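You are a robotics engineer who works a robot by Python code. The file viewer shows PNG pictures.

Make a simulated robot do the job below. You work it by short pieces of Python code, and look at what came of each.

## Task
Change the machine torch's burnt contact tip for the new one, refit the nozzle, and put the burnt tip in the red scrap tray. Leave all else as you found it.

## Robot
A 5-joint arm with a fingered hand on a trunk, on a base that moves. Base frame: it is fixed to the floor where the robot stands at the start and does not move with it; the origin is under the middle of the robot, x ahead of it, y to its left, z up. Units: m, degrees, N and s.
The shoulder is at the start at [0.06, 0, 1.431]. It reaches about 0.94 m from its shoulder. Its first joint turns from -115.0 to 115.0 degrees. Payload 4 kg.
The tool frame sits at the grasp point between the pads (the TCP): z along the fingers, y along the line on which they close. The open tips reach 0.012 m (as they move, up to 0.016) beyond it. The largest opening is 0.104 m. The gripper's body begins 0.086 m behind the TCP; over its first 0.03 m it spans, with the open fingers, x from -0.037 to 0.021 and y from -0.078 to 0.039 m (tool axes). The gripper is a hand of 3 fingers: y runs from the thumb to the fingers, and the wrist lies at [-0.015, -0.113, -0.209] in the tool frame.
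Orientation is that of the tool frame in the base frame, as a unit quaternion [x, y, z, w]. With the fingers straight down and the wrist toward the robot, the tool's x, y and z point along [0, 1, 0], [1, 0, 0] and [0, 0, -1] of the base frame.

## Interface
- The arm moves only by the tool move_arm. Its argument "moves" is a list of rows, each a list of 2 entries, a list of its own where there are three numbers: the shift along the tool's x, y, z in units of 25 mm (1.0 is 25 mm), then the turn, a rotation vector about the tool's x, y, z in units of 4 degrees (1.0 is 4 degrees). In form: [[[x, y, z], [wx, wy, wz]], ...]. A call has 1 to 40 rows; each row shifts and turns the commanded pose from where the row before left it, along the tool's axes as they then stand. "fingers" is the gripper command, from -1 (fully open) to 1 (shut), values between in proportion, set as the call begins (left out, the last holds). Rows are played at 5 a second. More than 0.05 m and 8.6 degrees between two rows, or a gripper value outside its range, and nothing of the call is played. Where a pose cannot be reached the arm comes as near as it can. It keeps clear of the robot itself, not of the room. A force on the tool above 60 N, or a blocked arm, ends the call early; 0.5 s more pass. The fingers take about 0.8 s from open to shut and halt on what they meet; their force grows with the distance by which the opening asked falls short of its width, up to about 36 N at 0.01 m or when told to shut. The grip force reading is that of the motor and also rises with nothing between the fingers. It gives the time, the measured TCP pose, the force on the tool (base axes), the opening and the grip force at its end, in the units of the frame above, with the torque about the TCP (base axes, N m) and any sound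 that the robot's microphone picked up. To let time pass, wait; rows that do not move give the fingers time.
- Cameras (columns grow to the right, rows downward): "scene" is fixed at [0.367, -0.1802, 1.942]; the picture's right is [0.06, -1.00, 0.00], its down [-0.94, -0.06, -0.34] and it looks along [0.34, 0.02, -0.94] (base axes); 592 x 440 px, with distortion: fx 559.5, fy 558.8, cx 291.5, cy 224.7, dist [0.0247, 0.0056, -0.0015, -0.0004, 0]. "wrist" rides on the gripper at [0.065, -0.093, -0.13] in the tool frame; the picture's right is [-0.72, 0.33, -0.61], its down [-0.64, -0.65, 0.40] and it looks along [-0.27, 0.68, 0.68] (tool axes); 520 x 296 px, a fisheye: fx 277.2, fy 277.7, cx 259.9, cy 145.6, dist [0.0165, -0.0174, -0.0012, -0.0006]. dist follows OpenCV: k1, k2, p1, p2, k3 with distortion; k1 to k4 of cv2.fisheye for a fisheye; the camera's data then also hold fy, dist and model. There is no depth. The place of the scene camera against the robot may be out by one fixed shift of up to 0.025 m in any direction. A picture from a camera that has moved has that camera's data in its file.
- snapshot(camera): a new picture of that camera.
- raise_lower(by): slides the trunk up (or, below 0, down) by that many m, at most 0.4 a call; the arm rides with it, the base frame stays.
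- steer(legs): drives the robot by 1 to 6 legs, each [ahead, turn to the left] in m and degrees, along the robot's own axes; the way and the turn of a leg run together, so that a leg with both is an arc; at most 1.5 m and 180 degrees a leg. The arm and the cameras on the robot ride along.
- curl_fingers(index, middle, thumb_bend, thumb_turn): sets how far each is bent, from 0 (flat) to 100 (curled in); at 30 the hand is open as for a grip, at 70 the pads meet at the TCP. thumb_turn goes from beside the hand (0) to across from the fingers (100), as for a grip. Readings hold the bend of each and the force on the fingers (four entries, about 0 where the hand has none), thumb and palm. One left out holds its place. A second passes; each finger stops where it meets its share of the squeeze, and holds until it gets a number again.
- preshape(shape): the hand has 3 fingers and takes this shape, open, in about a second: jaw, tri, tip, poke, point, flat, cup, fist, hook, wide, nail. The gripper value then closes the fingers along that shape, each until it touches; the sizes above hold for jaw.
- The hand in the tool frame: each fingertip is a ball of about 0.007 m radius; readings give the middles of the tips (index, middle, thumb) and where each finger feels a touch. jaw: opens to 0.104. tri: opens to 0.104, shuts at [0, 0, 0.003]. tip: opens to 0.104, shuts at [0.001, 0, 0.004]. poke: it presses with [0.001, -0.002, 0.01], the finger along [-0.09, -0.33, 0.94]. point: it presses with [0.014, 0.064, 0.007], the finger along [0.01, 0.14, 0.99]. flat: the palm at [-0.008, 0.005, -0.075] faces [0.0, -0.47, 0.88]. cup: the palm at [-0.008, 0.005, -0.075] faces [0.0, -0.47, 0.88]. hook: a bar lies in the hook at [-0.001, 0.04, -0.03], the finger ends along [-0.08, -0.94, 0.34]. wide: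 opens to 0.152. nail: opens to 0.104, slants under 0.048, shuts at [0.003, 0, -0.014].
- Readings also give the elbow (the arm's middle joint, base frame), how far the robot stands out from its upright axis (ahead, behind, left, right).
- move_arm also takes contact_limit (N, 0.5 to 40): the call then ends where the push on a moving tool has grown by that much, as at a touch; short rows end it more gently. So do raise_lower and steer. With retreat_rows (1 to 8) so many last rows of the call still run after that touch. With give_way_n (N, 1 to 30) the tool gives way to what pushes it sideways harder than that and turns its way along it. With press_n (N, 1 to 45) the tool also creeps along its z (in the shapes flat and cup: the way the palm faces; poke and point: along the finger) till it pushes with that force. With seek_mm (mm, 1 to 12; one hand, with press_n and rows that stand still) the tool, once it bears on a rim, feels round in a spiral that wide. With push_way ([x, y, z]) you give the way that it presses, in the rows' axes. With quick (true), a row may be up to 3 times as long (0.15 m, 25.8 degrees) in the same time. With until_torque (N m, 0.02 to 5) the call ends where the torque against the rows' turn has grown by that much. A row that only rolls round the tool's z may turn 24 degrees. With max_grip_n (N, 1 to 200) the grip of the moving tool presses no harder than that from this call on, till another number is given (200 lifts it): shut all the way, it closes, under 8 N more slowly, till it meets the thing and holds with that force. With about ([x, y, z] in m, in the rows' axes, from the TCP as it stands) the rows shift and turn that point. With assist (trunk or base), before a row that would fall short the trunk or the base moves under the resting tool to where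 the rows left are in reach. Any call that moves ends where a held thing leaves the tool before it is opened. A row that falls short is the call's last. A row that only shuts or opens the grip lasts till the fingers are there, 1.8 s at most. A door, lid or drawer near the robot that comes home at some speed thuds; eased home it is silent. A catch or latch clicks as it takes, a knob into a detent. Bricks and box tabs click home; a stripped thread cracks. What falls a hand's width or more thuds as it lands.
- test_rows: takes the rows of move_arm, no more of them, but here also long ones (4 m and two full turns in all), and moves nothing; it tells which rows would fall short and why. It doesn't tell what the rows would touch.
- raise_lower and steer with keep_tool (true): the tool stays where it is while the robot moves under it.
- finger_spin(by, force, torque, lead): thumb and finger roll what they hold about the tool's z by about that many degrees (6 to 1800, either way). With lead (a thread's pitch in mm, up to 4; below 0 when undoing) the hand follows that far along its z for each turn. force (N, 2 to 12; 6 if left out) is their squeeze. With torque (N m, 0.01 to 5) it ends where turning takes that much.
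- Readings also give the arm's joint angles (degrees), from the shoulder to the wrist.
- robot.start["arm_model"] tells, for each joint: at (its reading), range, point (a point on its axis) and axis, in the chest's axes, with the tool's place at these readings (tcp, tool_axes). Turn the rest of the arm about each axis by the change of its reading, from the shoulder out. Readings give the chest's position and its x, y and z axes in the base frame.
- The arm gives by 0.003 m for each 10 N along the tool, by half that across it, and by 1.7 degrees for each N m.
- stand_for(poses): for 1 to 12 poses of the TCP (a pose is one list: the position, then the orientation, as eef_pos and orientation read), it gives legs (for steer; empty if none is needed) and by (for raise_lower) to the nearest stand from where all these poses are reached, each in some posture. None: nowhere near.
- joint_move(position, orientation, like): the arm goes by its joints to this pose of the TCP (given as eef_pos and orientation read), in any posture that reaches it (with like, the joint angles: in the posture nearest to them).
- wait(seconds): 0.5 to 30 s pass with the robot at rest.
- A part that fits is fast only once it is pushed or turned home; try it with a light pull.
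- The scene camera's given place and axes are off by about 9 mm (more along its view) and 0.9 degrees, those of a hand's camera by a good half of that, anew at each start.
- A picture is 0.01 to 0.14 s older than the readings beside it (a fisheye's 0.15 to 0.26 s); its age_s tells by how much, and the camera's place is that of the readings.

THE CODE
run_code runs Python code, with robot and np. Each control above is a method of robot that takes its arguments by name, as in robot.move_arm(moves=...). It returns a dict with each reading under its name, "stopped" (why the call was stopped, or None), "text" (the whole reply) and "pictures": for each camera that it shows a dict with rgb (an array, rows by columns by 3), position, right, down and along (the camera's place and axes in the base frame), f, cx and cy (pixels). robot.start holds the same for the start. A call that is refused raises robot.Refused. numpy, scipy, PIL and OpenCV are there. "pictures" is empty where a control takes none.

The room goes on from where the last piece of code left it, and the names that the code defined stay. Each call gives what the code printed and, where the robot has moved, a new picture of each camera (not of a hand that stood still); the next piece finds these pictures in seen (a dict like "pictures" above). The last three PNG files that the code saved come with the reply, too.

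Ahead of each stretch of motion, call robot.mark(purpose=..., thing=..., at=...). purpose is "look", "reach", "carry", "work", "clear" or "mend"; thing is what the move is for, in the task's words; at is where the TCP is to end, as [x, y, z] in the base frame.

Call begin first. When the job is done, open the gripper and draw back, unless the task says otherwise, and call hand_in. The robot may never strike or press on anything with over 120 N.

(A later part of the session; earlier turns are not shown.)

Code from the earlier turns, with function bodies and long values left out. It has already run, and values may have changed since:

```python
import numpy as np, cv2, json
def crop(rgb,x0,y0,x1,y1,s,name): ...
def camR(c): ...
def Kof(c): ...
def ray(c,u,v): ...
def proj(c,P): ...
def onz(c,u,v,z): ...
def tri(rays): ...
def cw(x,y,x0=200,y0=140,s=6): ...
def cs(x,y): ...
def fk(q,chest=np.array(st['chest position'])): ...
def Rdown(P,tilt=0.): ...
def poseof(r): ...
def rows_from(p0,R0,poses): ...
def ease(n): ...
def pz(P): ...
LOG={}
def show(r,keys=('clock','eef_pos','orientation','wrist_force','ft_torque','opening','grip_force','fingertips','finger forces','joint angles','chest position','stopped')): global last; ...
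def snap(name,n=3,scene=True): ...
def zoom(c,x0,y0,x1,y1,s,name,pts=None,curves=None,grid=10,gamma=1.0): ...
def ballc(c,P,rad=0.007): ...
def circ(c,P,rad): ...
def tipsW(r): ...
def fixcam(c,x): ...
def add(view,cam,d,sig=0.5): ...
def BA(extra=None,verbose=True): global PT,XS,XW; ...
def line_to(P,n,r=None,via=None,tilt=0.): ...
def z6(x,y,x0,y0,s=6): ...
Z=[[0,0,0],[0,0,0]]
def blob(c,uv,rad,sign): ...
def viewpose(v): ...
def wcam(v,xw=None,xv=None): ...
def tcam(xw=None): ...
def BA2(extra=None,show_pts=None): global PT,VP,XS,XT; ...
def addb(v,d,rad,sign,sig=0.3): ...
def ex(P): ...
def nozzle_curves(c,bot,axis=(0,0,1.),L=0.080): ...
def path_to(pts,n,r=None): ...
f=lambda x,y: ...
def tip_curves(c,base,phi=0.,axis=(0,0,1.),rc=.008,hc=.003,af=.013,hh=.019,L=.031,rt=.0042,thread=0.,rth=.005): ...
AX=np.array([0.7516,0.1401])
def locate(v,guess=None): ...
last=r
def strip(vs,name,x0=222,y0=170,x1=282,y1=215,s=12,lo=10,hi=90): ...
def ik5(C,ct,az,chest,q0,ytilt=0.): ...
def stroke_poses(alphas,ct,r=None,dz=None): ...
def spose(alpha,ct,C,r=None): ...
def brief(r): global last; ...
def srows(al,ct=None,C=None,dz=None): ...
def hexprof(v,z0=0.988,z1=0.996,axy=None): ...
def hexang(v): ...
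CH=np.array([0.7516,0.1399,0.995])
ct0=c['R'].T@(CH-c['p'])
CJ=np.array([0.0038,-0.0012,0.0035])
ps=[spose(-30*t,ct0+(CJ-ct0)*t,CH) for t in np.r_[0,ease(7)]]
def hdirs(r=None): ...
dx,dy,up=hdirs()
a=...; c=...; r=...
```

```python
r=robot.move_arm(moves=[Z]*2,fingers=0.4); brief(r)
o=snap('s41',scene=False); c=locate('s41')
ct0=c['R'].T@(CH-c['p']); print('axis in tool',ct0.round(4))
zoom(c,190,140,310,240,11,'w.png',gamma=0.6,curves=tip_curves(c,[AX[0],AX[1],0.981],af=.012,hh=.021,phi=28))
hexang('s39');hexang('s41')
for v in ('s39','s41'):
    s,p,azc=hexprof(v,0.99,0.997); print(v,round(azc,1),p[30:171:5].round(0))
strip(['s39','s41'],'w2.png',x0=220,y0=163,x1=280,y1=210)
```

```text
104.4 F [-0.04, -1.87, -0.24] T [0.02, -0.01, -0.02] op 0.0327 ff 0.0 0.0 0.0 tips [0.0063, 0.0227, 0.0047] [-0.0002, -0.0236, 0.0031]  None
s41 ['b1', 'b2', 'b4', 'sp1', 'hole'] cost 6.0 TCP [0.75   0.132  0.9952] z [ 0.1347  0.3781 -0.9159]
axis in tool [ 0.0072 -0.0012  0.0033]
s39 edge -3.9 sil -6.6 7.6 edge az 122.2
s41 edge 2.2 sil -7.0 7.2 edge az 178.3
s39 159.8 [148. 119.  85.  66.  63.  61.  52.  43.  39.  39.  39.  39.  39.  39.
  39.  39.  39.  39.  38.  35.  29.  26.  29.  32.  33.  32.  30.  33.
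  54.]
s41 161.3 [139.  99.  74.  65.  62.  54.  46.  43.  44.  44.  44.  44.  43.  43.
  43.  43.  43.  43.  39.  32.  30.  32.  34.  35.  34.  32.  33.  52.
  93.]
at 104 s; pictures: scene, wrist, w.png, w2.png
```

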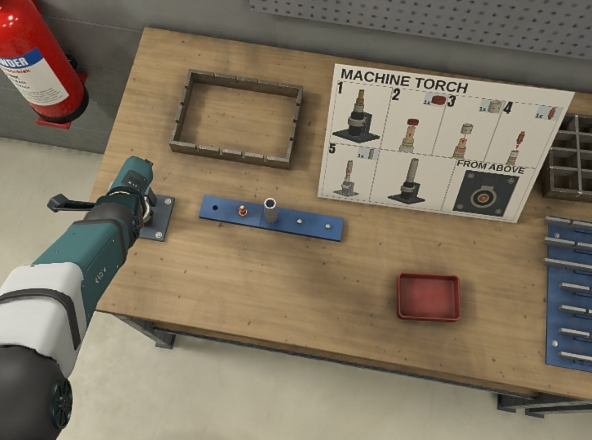

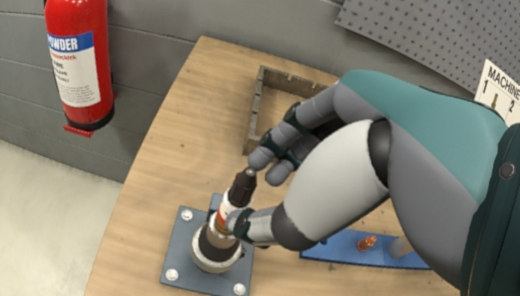

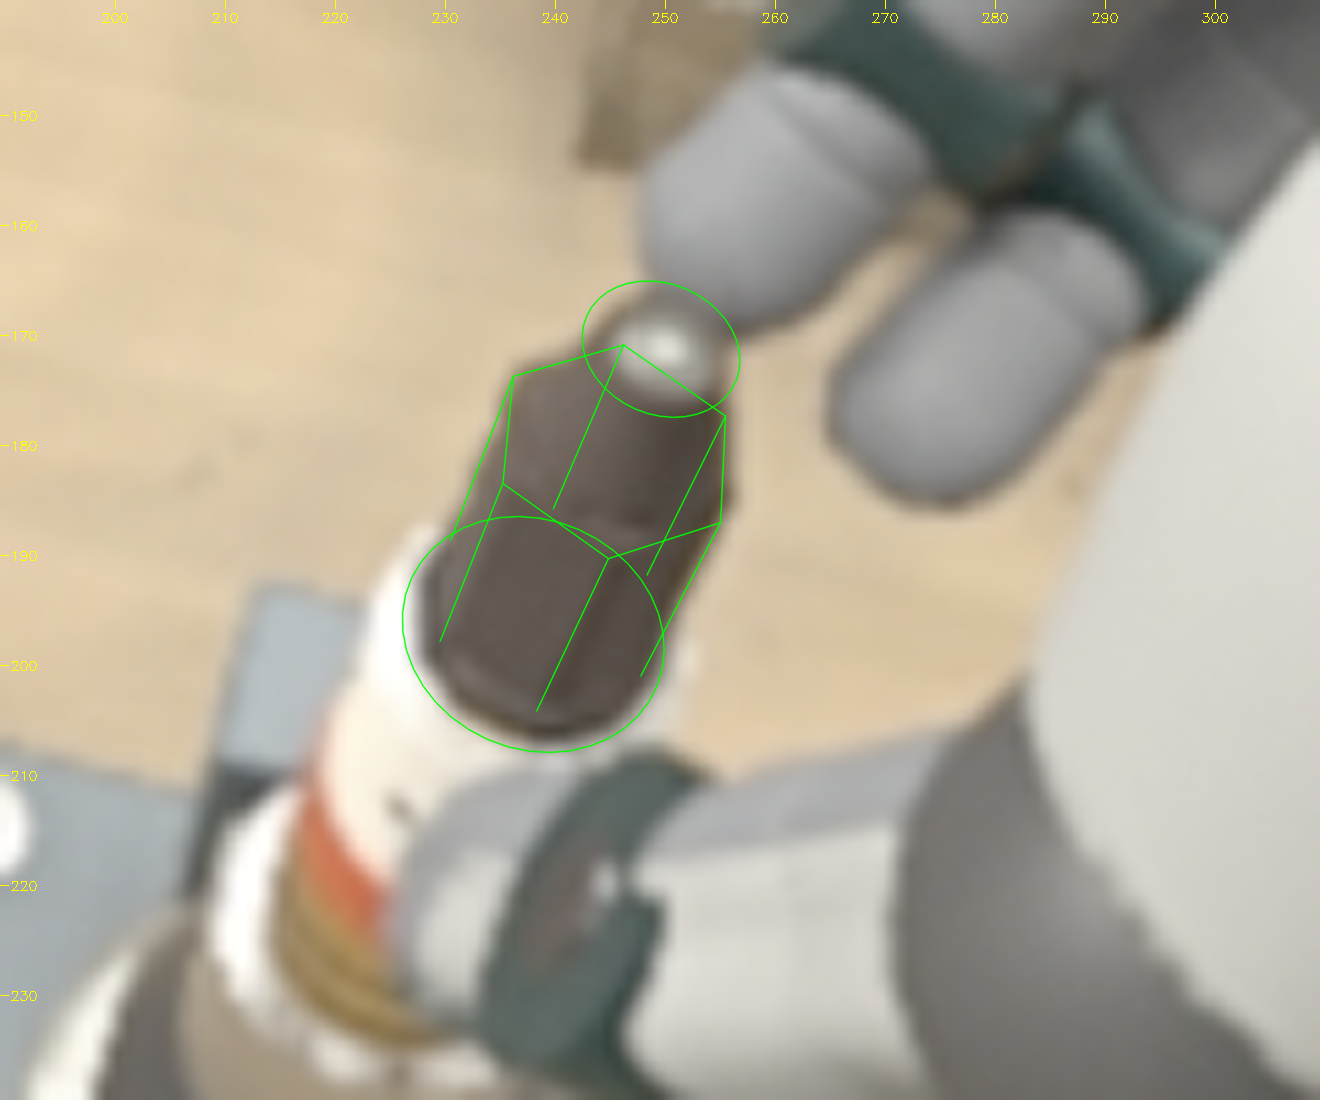

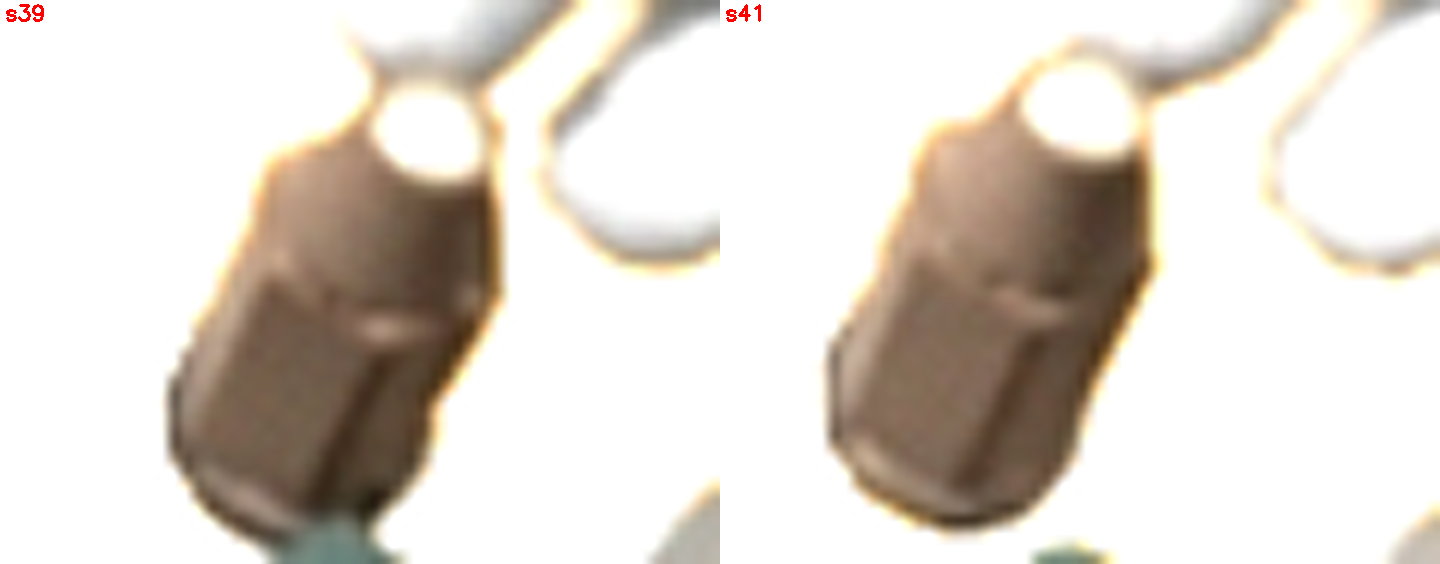

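```python
CH=np.array([0.7516,0.1399,0.994])
ct0=c['R'].T@(CH-c['p'])
CJ=np.array([0.0035,-0.0012,0.0035])
ps=[spose(-30+51*t,ct0+(CJ-ct0)*t,CH) for t in np.r_[0,ease(11)]]
robot.mark(purpose='work',thing='burnt contact tip',at=ps[-1][0].tolist())
r=robot.move_arm(moves=rows_from(ps[0][0],ps[0][1],ps[1:])+[Z]); brief(r); print(r['eef_pos'])
dx,dy,up=hdirs()
o=snap('s42',scene=False); c=locate('s42'); a=c['R'].T@(CH-c['p']); print('axis in tool',a.round(4),'h',a@dx,'v',a@up); hexang('s42')
zoom(c,190,140,310,240,11,'w.png',gamma=0.6,curves=tip_curves(c,[AX[0],AX[1],0.981],af=.012,hh=.021,phi=28))
```

```text
107.1 F [0.9, 0.3, 0.1] T [-0.01, 0.04, 0.01] op 0.0327 ff 0.0 0.0 0.0 tips [0.0063, 0.0227, 0.0047] [0.0, -0.0228, 0.0026]  None
[0.7553, 0.1425, 1.0007]
s42 ['b1', 'b2', 'b4', 'sp1', 'sp2'] cost 0.6 TCP [0.7546 0.1411 1.0008] z [ 0.1383 -0.2269 -0.964 ]
axis in tool [ 0.0023 -0.0032  0.0064] h 0.0005282112638945011 v -0.006760205757387012
s42 edge 1.4 sil -7.0 6.7 edge az 178.4
at 107 s; pictures: scene, wrist, w.png
```

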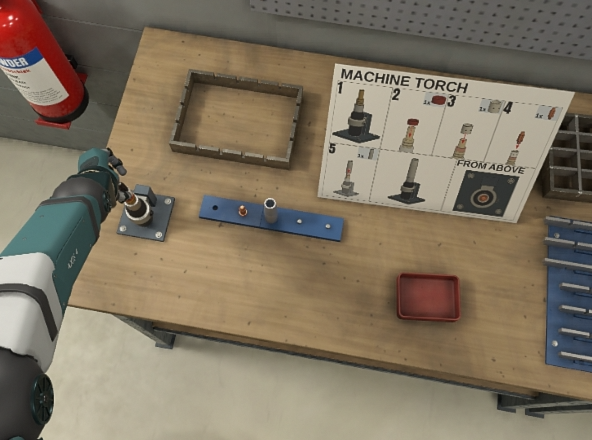

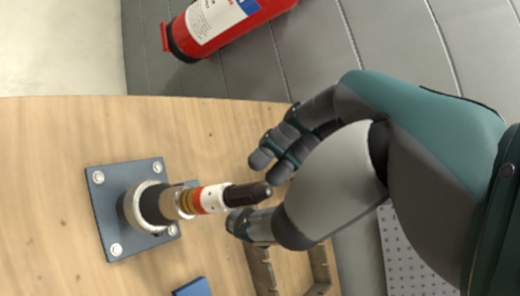

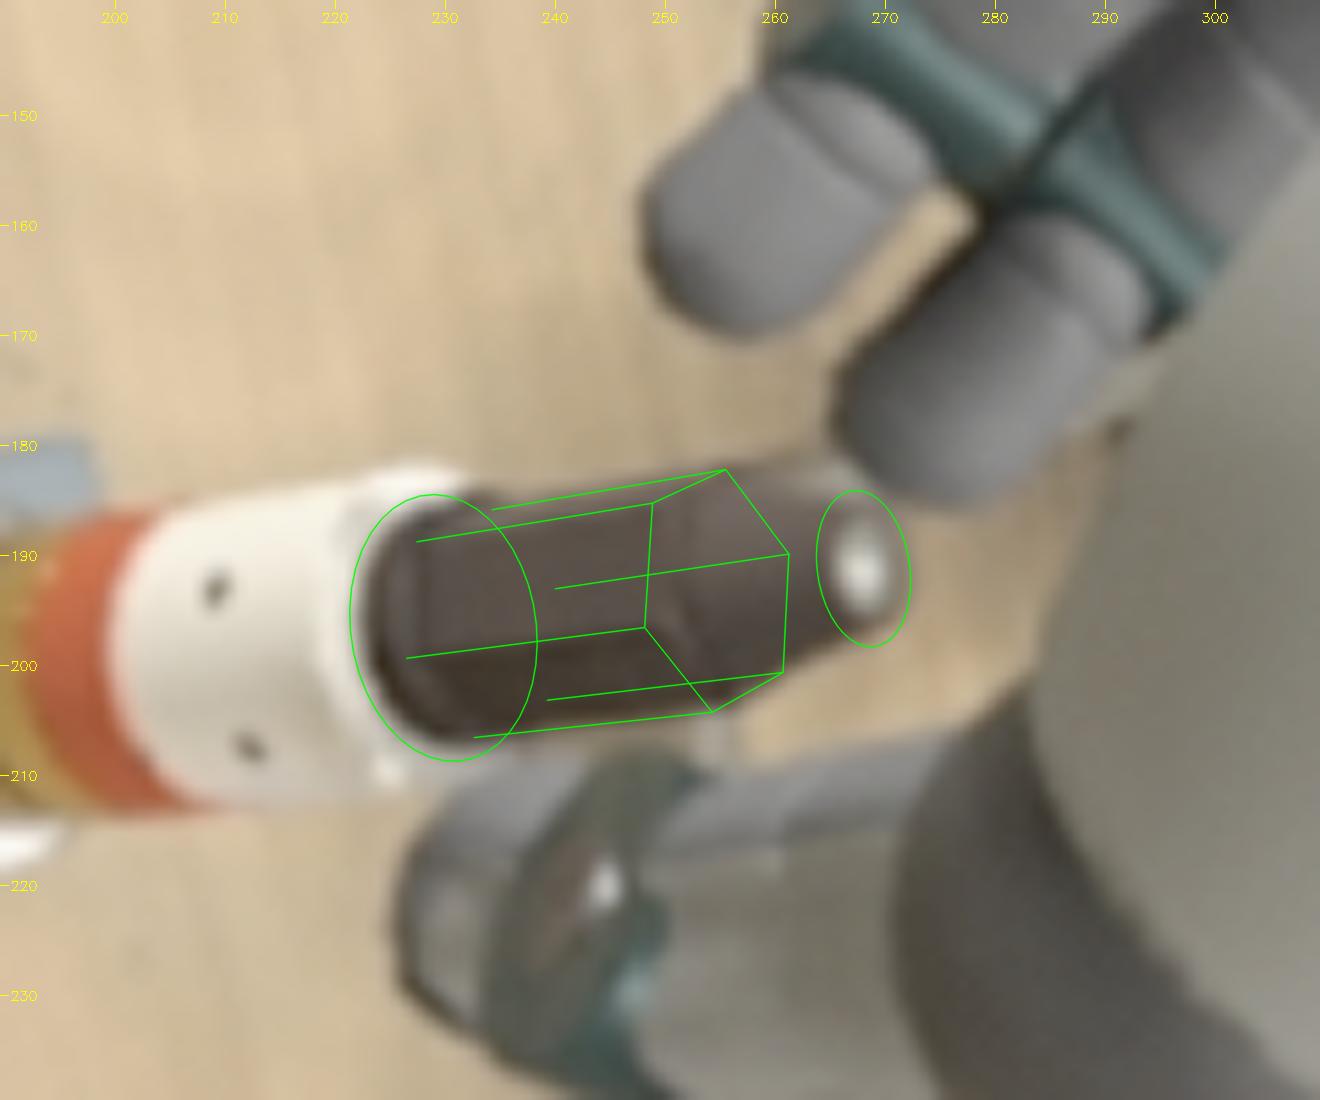

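```python
r=robot.move_arm(moves=[[((-0.003*dx-0.002*dy-0.0028*up)/.025).tolist(),[0,0,0]],Z]); brief(r); print(r['eef_pos'])
o=snap('s43',scene=False); c=locate('s43'); a=c['R'].T@(CH-c['p']); print('axis in tool',a.round(4),'h',a@dx,'v',a@up)
if 0.0019<a@dx<0.0034:
    r=robot.move_arm(moves=[Z]*10,fingers=1); show(r)
    o=snap('s44',scene=False); c=locate('s44'); a=c['R'].T@(CH-c['p']); print('axis in tool',a.round(4),'h',a@dx)
zoom(c,190,140,310,240,11,'w.png',gamma=0.6,curves=tip_curves(c,[AX[0],AX[1],0.981],af=.012,hh=.021,phi=28))
```

```text
108.2 F [-0.1, 0.1, 1.5] T [0.01, -0.01, -0.01] op 0.0327 ff 0.1 0.0 0.0 tips [0.0063, 0.0227, 0.0047] [0.0, -0.0228, 0.0026]  None
[0.7544, 0.1382, 0.9971]
s43 ['b1', 'b2', 'b4', 'sp1', 'sp2'] cost 1.3 TCP [0.7541 0.138  0.9973] z [ 0.1376 -0.2268 -0.9642]
axis in tool [ 0.0037 -0.0011  0.0024] h 0.0029094949015755515 v -0.0033084701914744535
clock: 111.4
eef_pos: [0.7556, 0.137, 0.9969]
orientation: [0.492, 0.86, -0.063, 0.118]
wrist_force: [5.8, -10.5, 0.2]
mean force: [3.2, -3.44, -0.01]
ft_torque: [0.32, -0.08, 0.07]
opening: 0.0003
grip_force: 36.4
shape: jaw
bend: [70.0, 71.0, 69.0, 100.0]
finger forces: [23.1, 0.0, 0.0, 0.0, 48.0, 0.0]
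fingertips: [[0.0065, 0.0073, 0.0038], [-0.0113, 0.0025, 0.0031], [-0.0052, -0.0029, 0.0004]]
touch: [[0.0052, 0.0036, 0.004], -, [-0.0042, -0.0025, -0.0033]]
joint angles: [-11.3, 60.6, 0.0, 75.5, 0.0, 3.7, -24.5]
elbow: [0.3677, 0.0607, 1.4314]
joints allow a turn about the tool's z of: [0.0, 0.0]
trunk travel left (down, up): [-0.811, 0.179]
robot x, y, heading: [-0.0035, 0.0027, -0.0]
stands out: [0.8, 0.286, 0.326, 0.326]
chest position: [0.0016, -0.001, 1.2977]
chest axes: [[1.0, -0.0004, -0.0009], [0.0004, 1.0, 0.0011], [0.0009, -0.0011, 1.0]]
  z axis [ 0.141  -0.2246 -0.9642] stopped None
s44 ['b1', 'b2', 'b4', 'sp1', 'sp2'] cost 1.3 TCP [0.7562 0.137  0.9973] z [ 0.1433 -0.2247 -0.9638]
axis in tool [ 0.0056 -0.0025  0.0019] h 0.004865832881499565
at 111 s; pictures: scene, wrist, w.png
```

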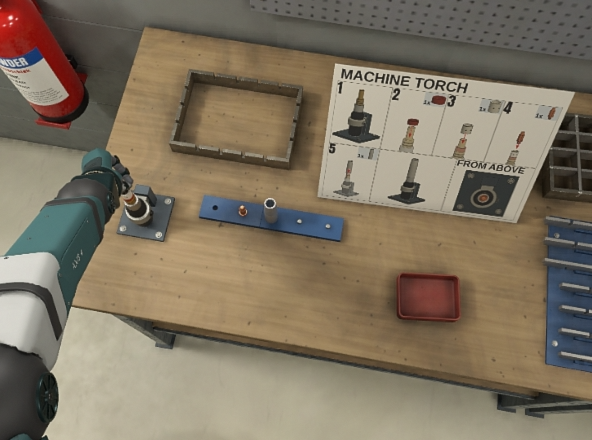

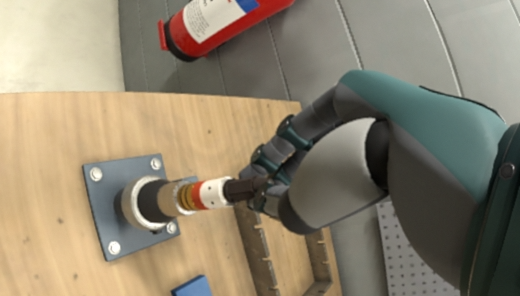

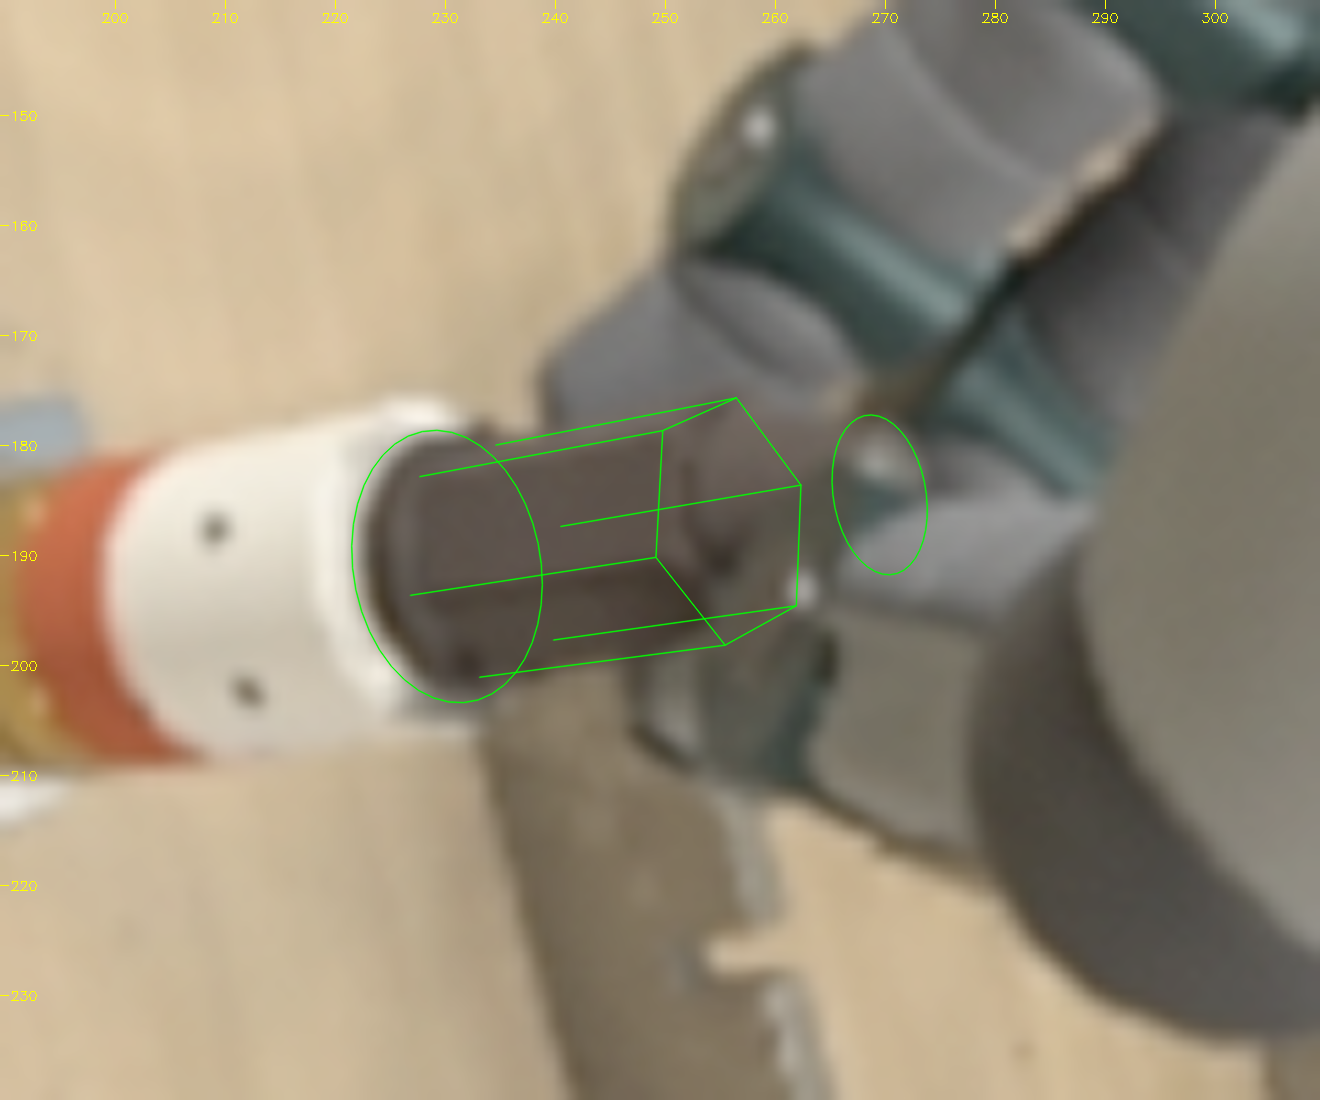

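```python
r=robot.preshape(shape='tip'); brief(r); print(r['eef_pos'])
o=snap('s45',scene=False); c=locate('s45'); hexang('s45')
ct0=c['R'].T@(CH-c['p']); print(ct0)
CP=np.array([-0.0065,0.004,0.004])
ps=[spose(21*(1-t),ct0+(CP-ct0)*t,CH) for t in np.r_[0,ease(6)]]
robot.mark(purpose='work',thing='burnt contact tip',at=ps[-1][0].tolist())
r=robot.move_arm(moves=rows_from(ps[0][0],ps[0][1],ps[1:])+[Z]*2,fingers=0.45); brief(r); print(r['eef_pos'])
dx,dy,up=hdirs()
o=snap('s46',scene=False); c=locate('s46'); a=c['R'].T@(CH-c['p']); print('axis in tool',a.round(4),'index rel',(np.array(r['fingertips'][0])-a).round(4)); hexang('s46')
zoom(c,190,140,310,240,11,'w.png',gamma=0.6,curves=tip_curves(c,[AX[0],AX[1],0.981],af=.013,hh=.021,phi=28)+[ballc(tcam(),np.array(t)) for t in last['fingertips']])
```

```text
112.3 F [0.5, 0.0, 0.2] T [0.01, 0.0, 0.03] op 0.096 ff 0.0 0.1 0.1 tips [0.0011, 0.0548, 0.0032] [-0.0003, -0.0518, 0.0033]  None
[0.7544, 0.1388, 0.9976]
s45 ['b1', 'b2', 'b4', 'sp1', 'sp2'] cost 0.6 TCP [0.7535 0.137  0.9975] z [ 0.1402 -0.2321 -0.9625]
s45 edge 1.2 sil -7.4 6.4 edge az 181.1
[ 0.00429143 -0.00013243  0.00247886]
114.4 F [-0.31, 0.34, 0.14] T [0.03, -0.02, 0.02] op 0.0271 ff 0.0 0.0 0.1 tips [0.0002, 0.0178, 0.003] [-0.0002, -0.018, 0.0018]  None
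[0.7472, 0.1469, 0.9984]
s46 ['b1', 'b2', 'b4', 'sp1', 'sp2', 'hole'] cost 1.7 TCP [0.7475 0.1463 0.9988] z [-0.      0.0104 -0.9999]
axis in tool [-0.007   0.0029  0.0047] index rel [ 0.0072  0.0149 -0.0017]
s46 edge -3.9 sil -7.2 5.1 edge az 132.3
at 114 s; pictures: scene, wrist, w.png
```

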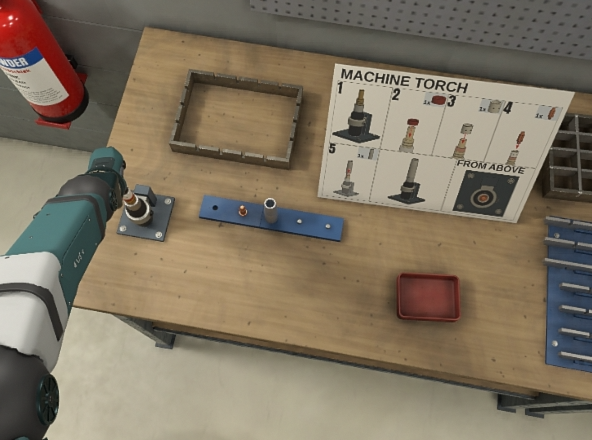

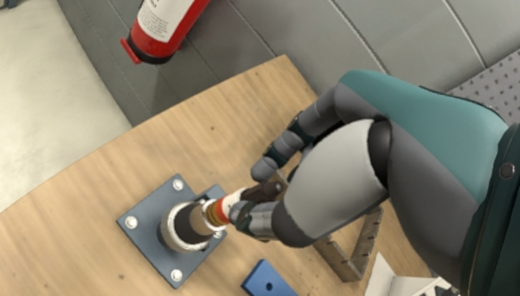

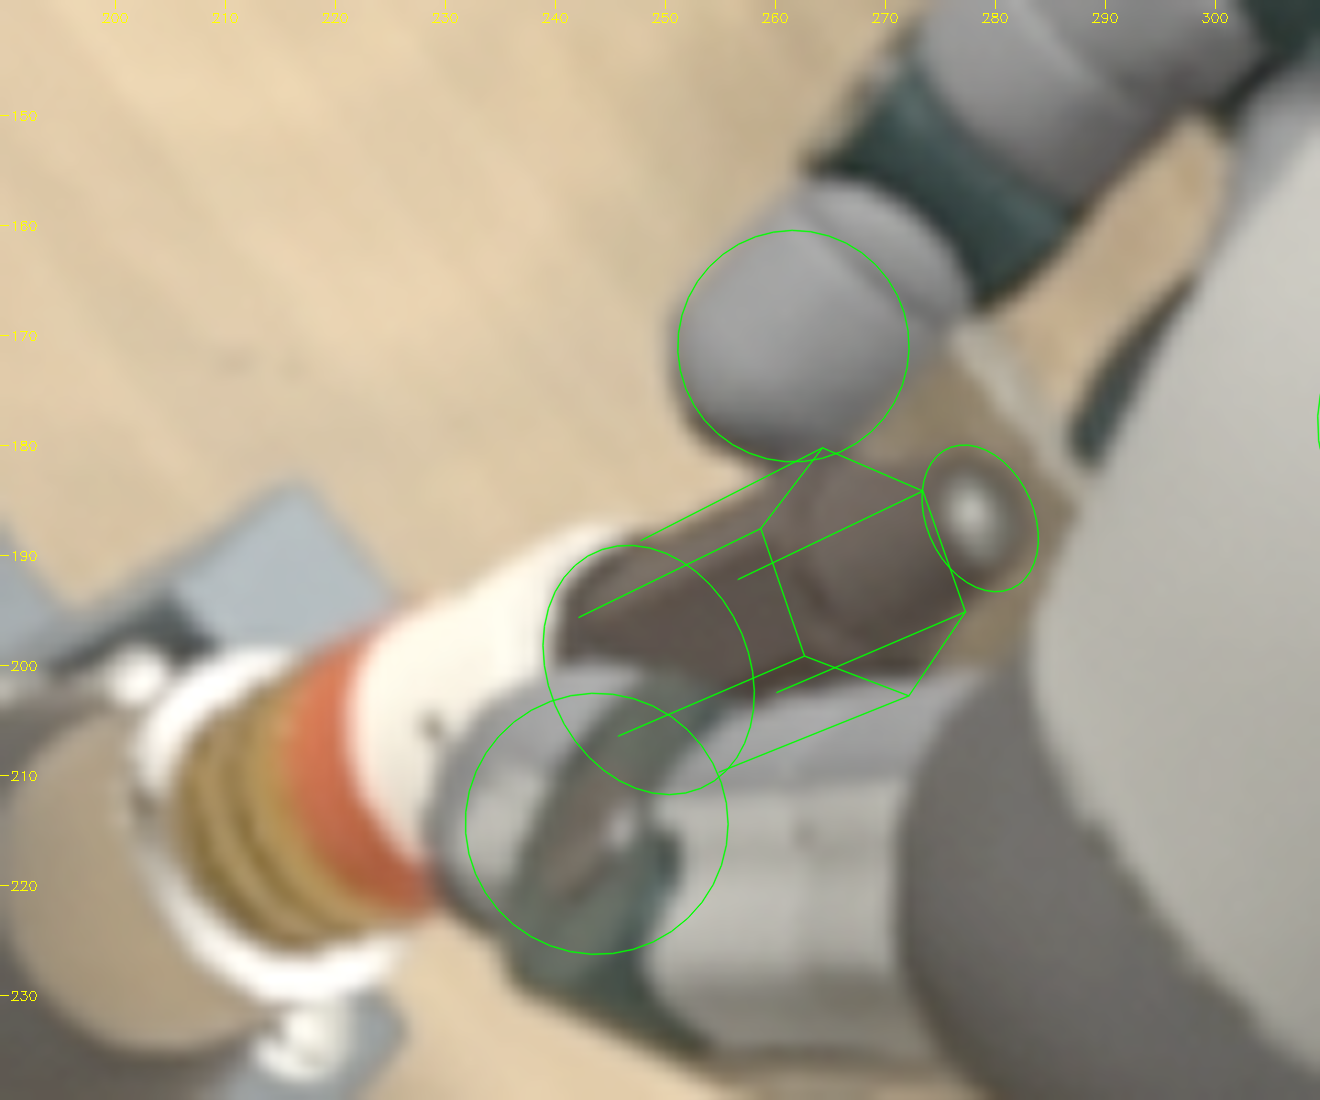

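```python
def taxis(r):
    p,R=poseof(r); F=np.array(r['wrist_force']); rr=np.r_[AX,0]-np.r_[p[:2],0]
    return r['ft_torque'][2]-(rr[0]*F[1]-rr[1]*F[0])
def pushinfo(r):
    p,R=poseof(r); F=R.T@np.array(r['wrist_force']); a=R.T@(CH-p)
    print('   Ftool',F.round(1),'Taxis',round(taxis(r),2),'index rel',((np.array(r['fingertips'][0])-a)*1000).round(1),'touch',r.get('touch'))
    return F
def step(vx,vy,vz=0,n=1):
    return [[((vx*dx+vy*dy+vz*up)/1000/.025/n).tolist(),[0,0,0]]]*n
r=robot.move_arm(moves=step(0,-7,n=3)); brief(r); F=pushinfo(r); acc=np.array([0,-7.])
for i in range(4):
    if np.hypot(F[0],F[1])>30 or r['stopped']: break
    Fp=F
    r=robot.move_arm(moves=step(0.4,-3,n=2)); brief(r); F=pushinfo(r); acc+=[0.4,-3]
    if F[1]<Fp[1]-1: break
o=snap('s47',scene=False); c=locate('s47'); hexang('s47'); print(acc)
zoom(c,190,140,310,240,11,'w.png',gamma=0.6,curves=tip_curves(c,[AX[0],AX[1],0.981],af=.013,hh=.021,phi=31))
```

```text
115.2 F [0.3, 0.0, 0.5] T [-0.03, -0.04, 0.04] op 0.0293 ff 0.4 0.0 0.1 tips [-0.0003, 0.0213, 0.0041] [0.0004, -0.0217, 0.0032]  None
   Ftool [-0.   0.3 -0.5] Taxis 0.04 index rel [ 6.7 10.4 -0.6] touch [[-0.0018, 0.0157, 0.0035], None, None]
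116.1 F [0.4, 0.0, -0.5] T [-0.01, -0.02, 0.0] op 0.0297 ff 1.2 0.1 0.1 tips [-0.0003, 0.0228, 0.0042] [0.0004, -0.0217, 0.0032]  None
   Ftool [-0.1  0.4  0.5] Taxis -0.0 index rel [ 6.1 10.5  0.2] touch [[-0.0024, 0.0168, 0.0043], None, None]
116.9 F [4.5, 1.4, 0.2] T [0.03, 0.03, 0.03] op 0.0293 ff 4.2 0.1 0.0 tips [0.0002, 0.0235, 0.005] [0.0004, -0.0217, 0.0032]  None
   Ftool [ 0.6  4.7 -0.2] Taxis -0.01 index rel [ 7.   8.3 -0.3] touch [[-0.002, 0.0188, 0.0036], None, None]
117.8 F [7.3, 2.4, -0.3] T [-0.02, 0.03, 0.09] op 0.0318 ff 7.1 0.1 0.1 tips [-0.0003, 0.0244, 0.0037] [0.0, -0.023, 0.0028]  None
   Ftool [1.1 7.6 0.3] Taxis 0.02 index rel [ 7.   8.7 -0.1] touch [[-0.0023, 0.0207, 0.0043], None, None]
118.7 F [11.6, 3.2, -1.2] T [0.02, -0.04, 0.04] op 0.0294 ff 11.5 0.1 0.0 tips [-0.0014, 0.0254, 0.0056] [0.0, -0.023, 0.0028]  None
   Ftool [ 1.1 12.   1.3] Taxis -0.08 index rel [7.6 8.4 0.6] touch [[-0.0018, 0.0219, 0.0052], None, None]
s47 ['b1', 'b2', 'b4', 'sp1', 'sp2', 'hole'] cost 1.6 TCP [0.7331 0.1448 0.9989] z [ 0.005   0.011  -0.9999]
s47 edge 2.3 sil -7.4 6.8 edge az 180.2
[  1.6 -19. ]
at 119 s; pictures: scene, wrist, w.png
```

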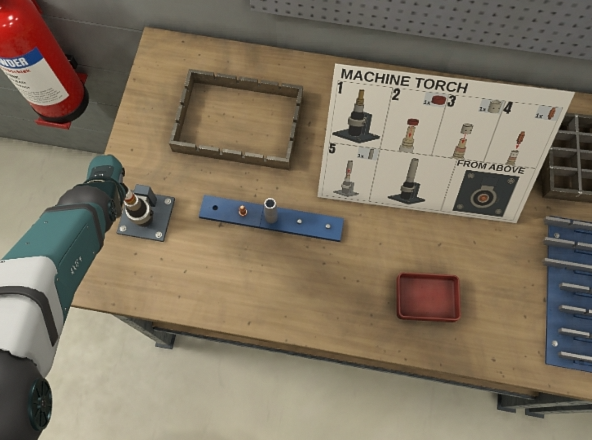

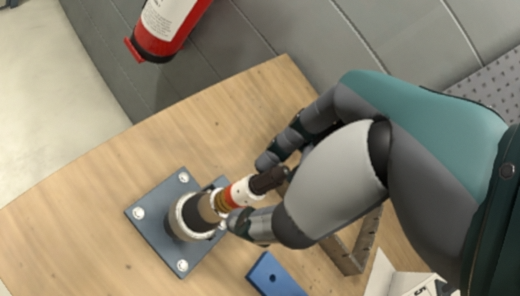

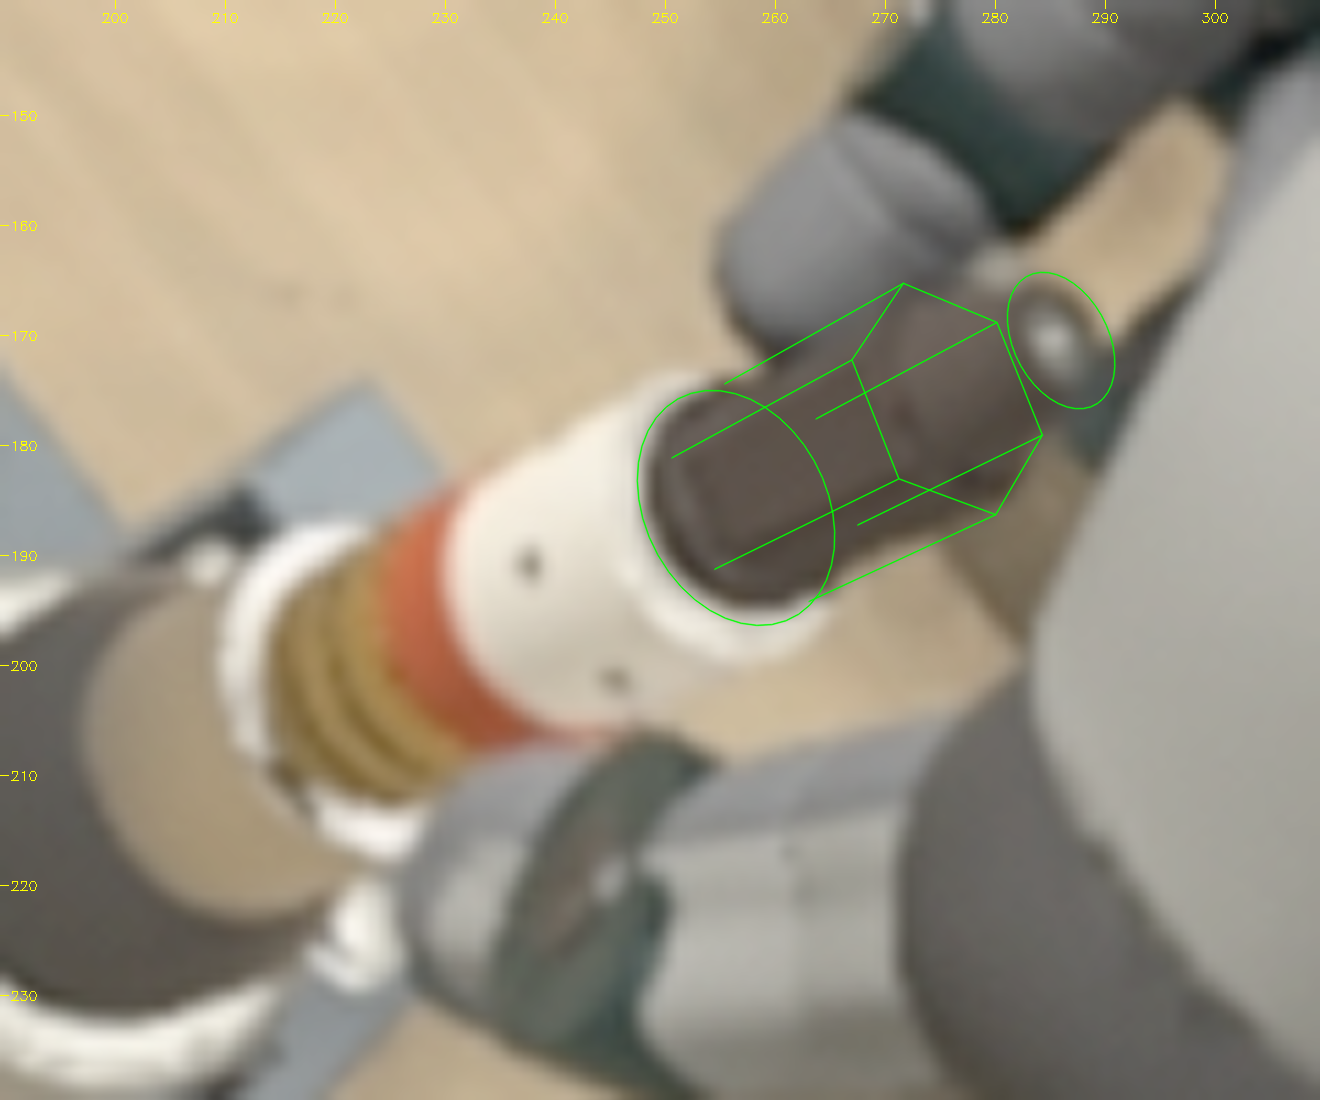

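```python
def hexang2(v):
    s,p,azc=hexprof(v,0.986,0.992); g=np.gradient(p,s); k=np.argmin(np.where((s>-3)&(s<5.5),g,9e9)); k2=np.argmin(np.where((s>-6)&(s<-1),g,9e9))
    hi=np.argmax(np.where((s>5)&(s<9),g,-9e9))
    print('   ',v,'edge',s[k].round(2),'edge2',s[k2].round(2),'sil hi',s[hi].round(2),'az~',round(azc+np.degrees(np.arcsin(np.clip((s[k]+0.3)/7.2,-1,1))),1),p[40:161:10].round(0))
hexang2('s47'); n=48
for i in range(5):
    if np.hypot(F[0],F[1])>33 or r['stopped']: break
    Fp=F
    r=robot.move_arm(moves=step(0.8,-4,n=2)); brief(r); F=pushinfo(r); acc+=[0.8,-4]
    v='s%d'%n; n+=1; o=snap(v,scene=False); c=locate(v); hexang2(v)
    if F[1]<Fp[1]+1: break
print(acc)
zoom(c,190,130,310,230,11,'w.png',gamma=0.6,curves=tip_curves(c,[AX[0],AX[1],0.981],af=.013,hh=.021,phi=31))
strip(['s47',v],'w2.png',x0=240,y0=150,x1=300,y1=200)
```

```text
s47 edge 2.3 edge2 -4.5 sil hi 7.1 az~ 180.2 [46. 48. 40. 40. 40. 40. 40. 41. 38. 29. 32. 33. 35.]
119.6 F [-4.1, 2.0, 0.9] T [-0.02, -0.09, 0.05] op 0.0233 ff 4.3 0.0 0.0 tips [0.0012, 0.0112, 0.0017] [0.0004, -0.0215, 0.0028]  None
   Ftool [ 2.7 -3.7 -0.9] Taxis 0.01 index rel [ 10.2 -16.3  -1.9] touch [[-0.0029, 0.0259, -0.008], None, None]
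s48 ['b1', 'b2', 'b4', 'sp1', 'sp2', 'hole'] cost 2.3 TCP [0.723  0.143  0.9986] z [ 0.001   0.01   -0.9999]
    s48 edge 5.5 edge2 -3.3 sil hi 7.9 az~ 214.6 [105. 118. 122. 118. 115. 113. 110. 106. 102.  98.  95.  89.  82.]
[  2.4 -23. ]
at 120 s; pictures: scene, wrist, w.png, w2.png
```

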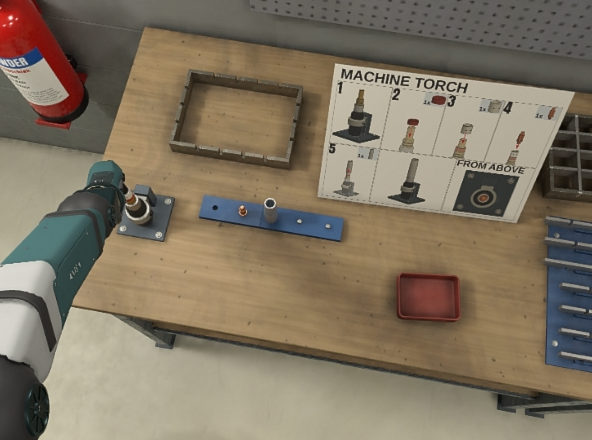

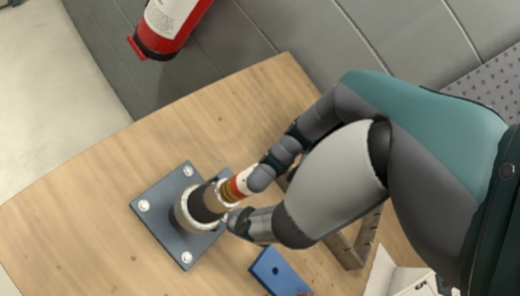

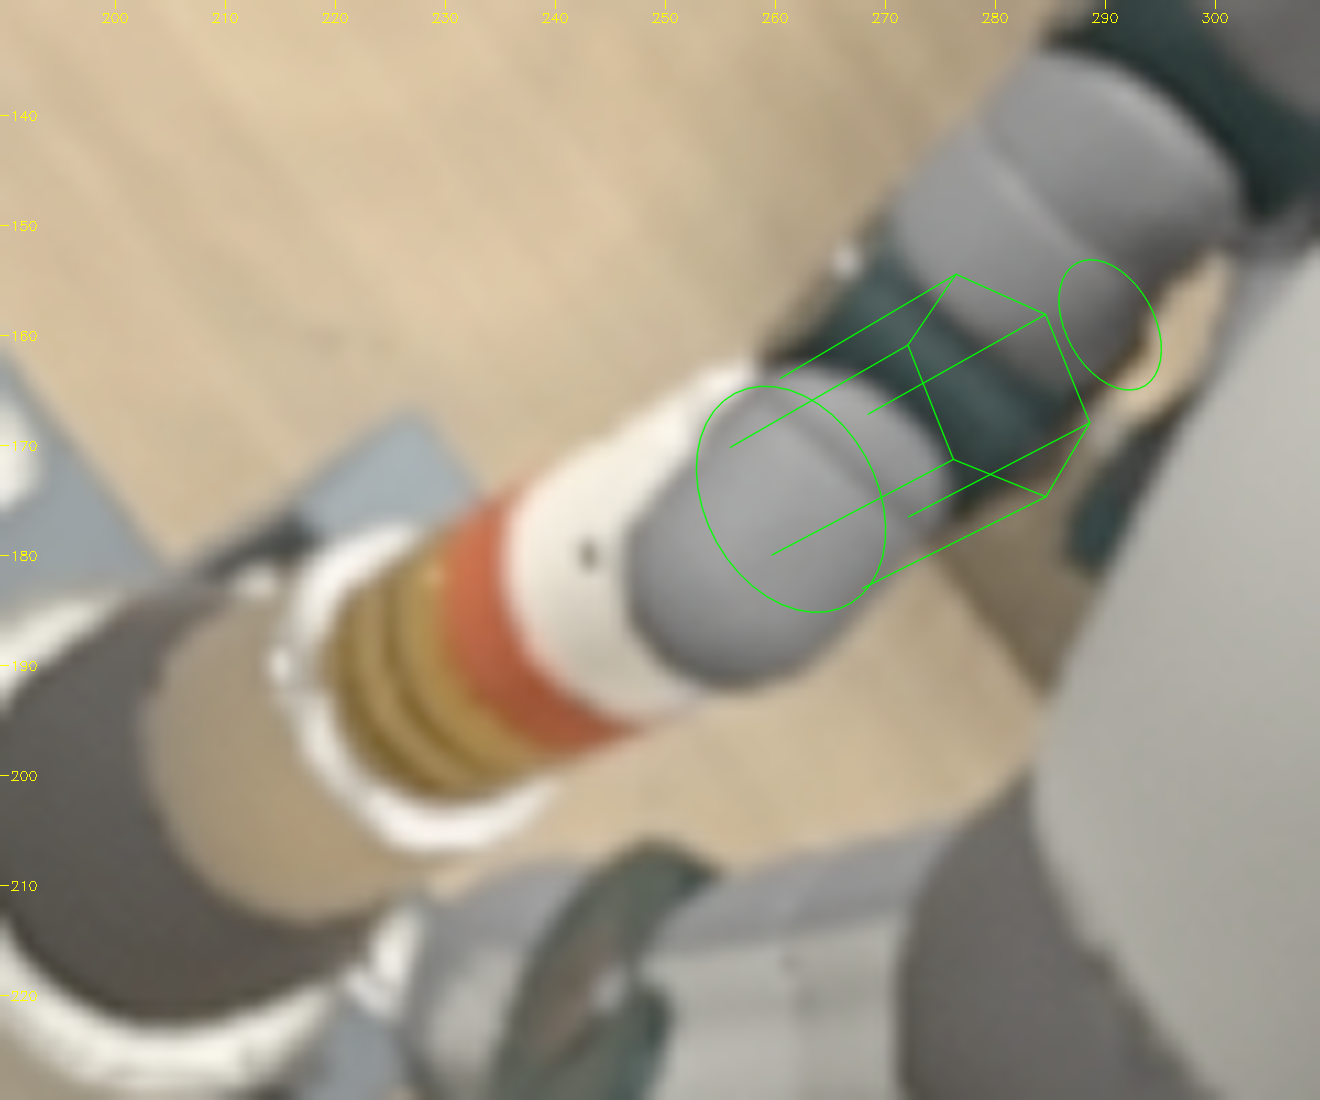

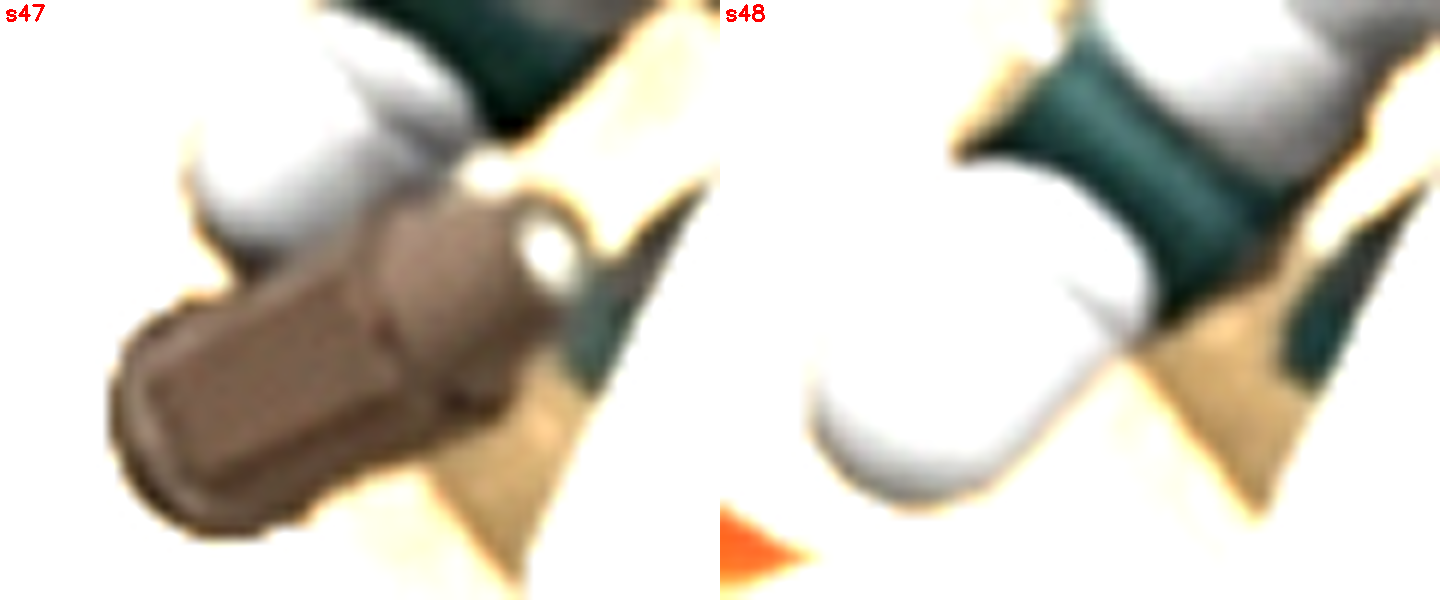

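```python
c=wcam('s48'); a=c['R'].T@(CH-c['p']); print(a)
# axis in tool: go from a to (0.0005,-0.001), keeping the index 17 mm to the side while it passes
wp=[(-0.0165,a[1]-0.002),(-0.018,0.018),(-0.017,0.007),(-0.012,0.0),(-0.005,-0.001),(0.0006,-0.001)]
rows=[];cur=a[:2].copy()
for w in wp:
    d=cur-np.array(w); rows+=step(d[0]*1000,d[1]*1000); cur=np.array(w)
robot.mark(purpose='mend',thing='burnt contact tip',at=[0.7525,0.1395,0.998])
r=robot.move_arm(moves=rows+[Z],fingers=0.4); brief(r); print(r['eef_pos'])
o=snap('s49',scene=False); c=locate('s49'); a=c['R'].T@(CH-c['p']); print('axis in tool',a.round(4)); hexang('s49'); hexang2('s49')
zoom(c,190,140,310,240,11,'w.png',gamma=0.6,curves=tip_curves(c,[AX[0],AX[1],0.981],af=.013,hh=.021,phi=31))
strip(['s26','s49'],'w2.png')
```

```text
[-0.00804819  0.02765147  0.00458481]
121.2 F [0.0, 0.0, 0.9] T [-0.02, 0.03, 0.02] op 0.0297 ff 0.0 0.1 0.0 tips [0.0005, 0.0239, 0.0041] [-0.0001, -0.0231, 0.0023]  None
[0.7538, 0.1408, 0.9992]
s49 ['b1', 'b2', 'b4', 'sp1', 'sp2', 'hole'] cost 3.3 TCP [0.7539 0.1413 0.9986] z [-0.0021  0.0072 -1.    ]
axis in tool [-0.001  -0.0025  0.0046]
s49 edge -3.8 sil -6.9 6.8 edge az 124.9
    s49 edge 3.1 edge2 -3.8 sil hi 5.1 az~ 184.5 [52. 58. 52. 39. 38. 39. 38. 37. 37. 31. 24. 38. 52.]
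at 121 s; pictures: scene, wrist, w.png, w2.png
```

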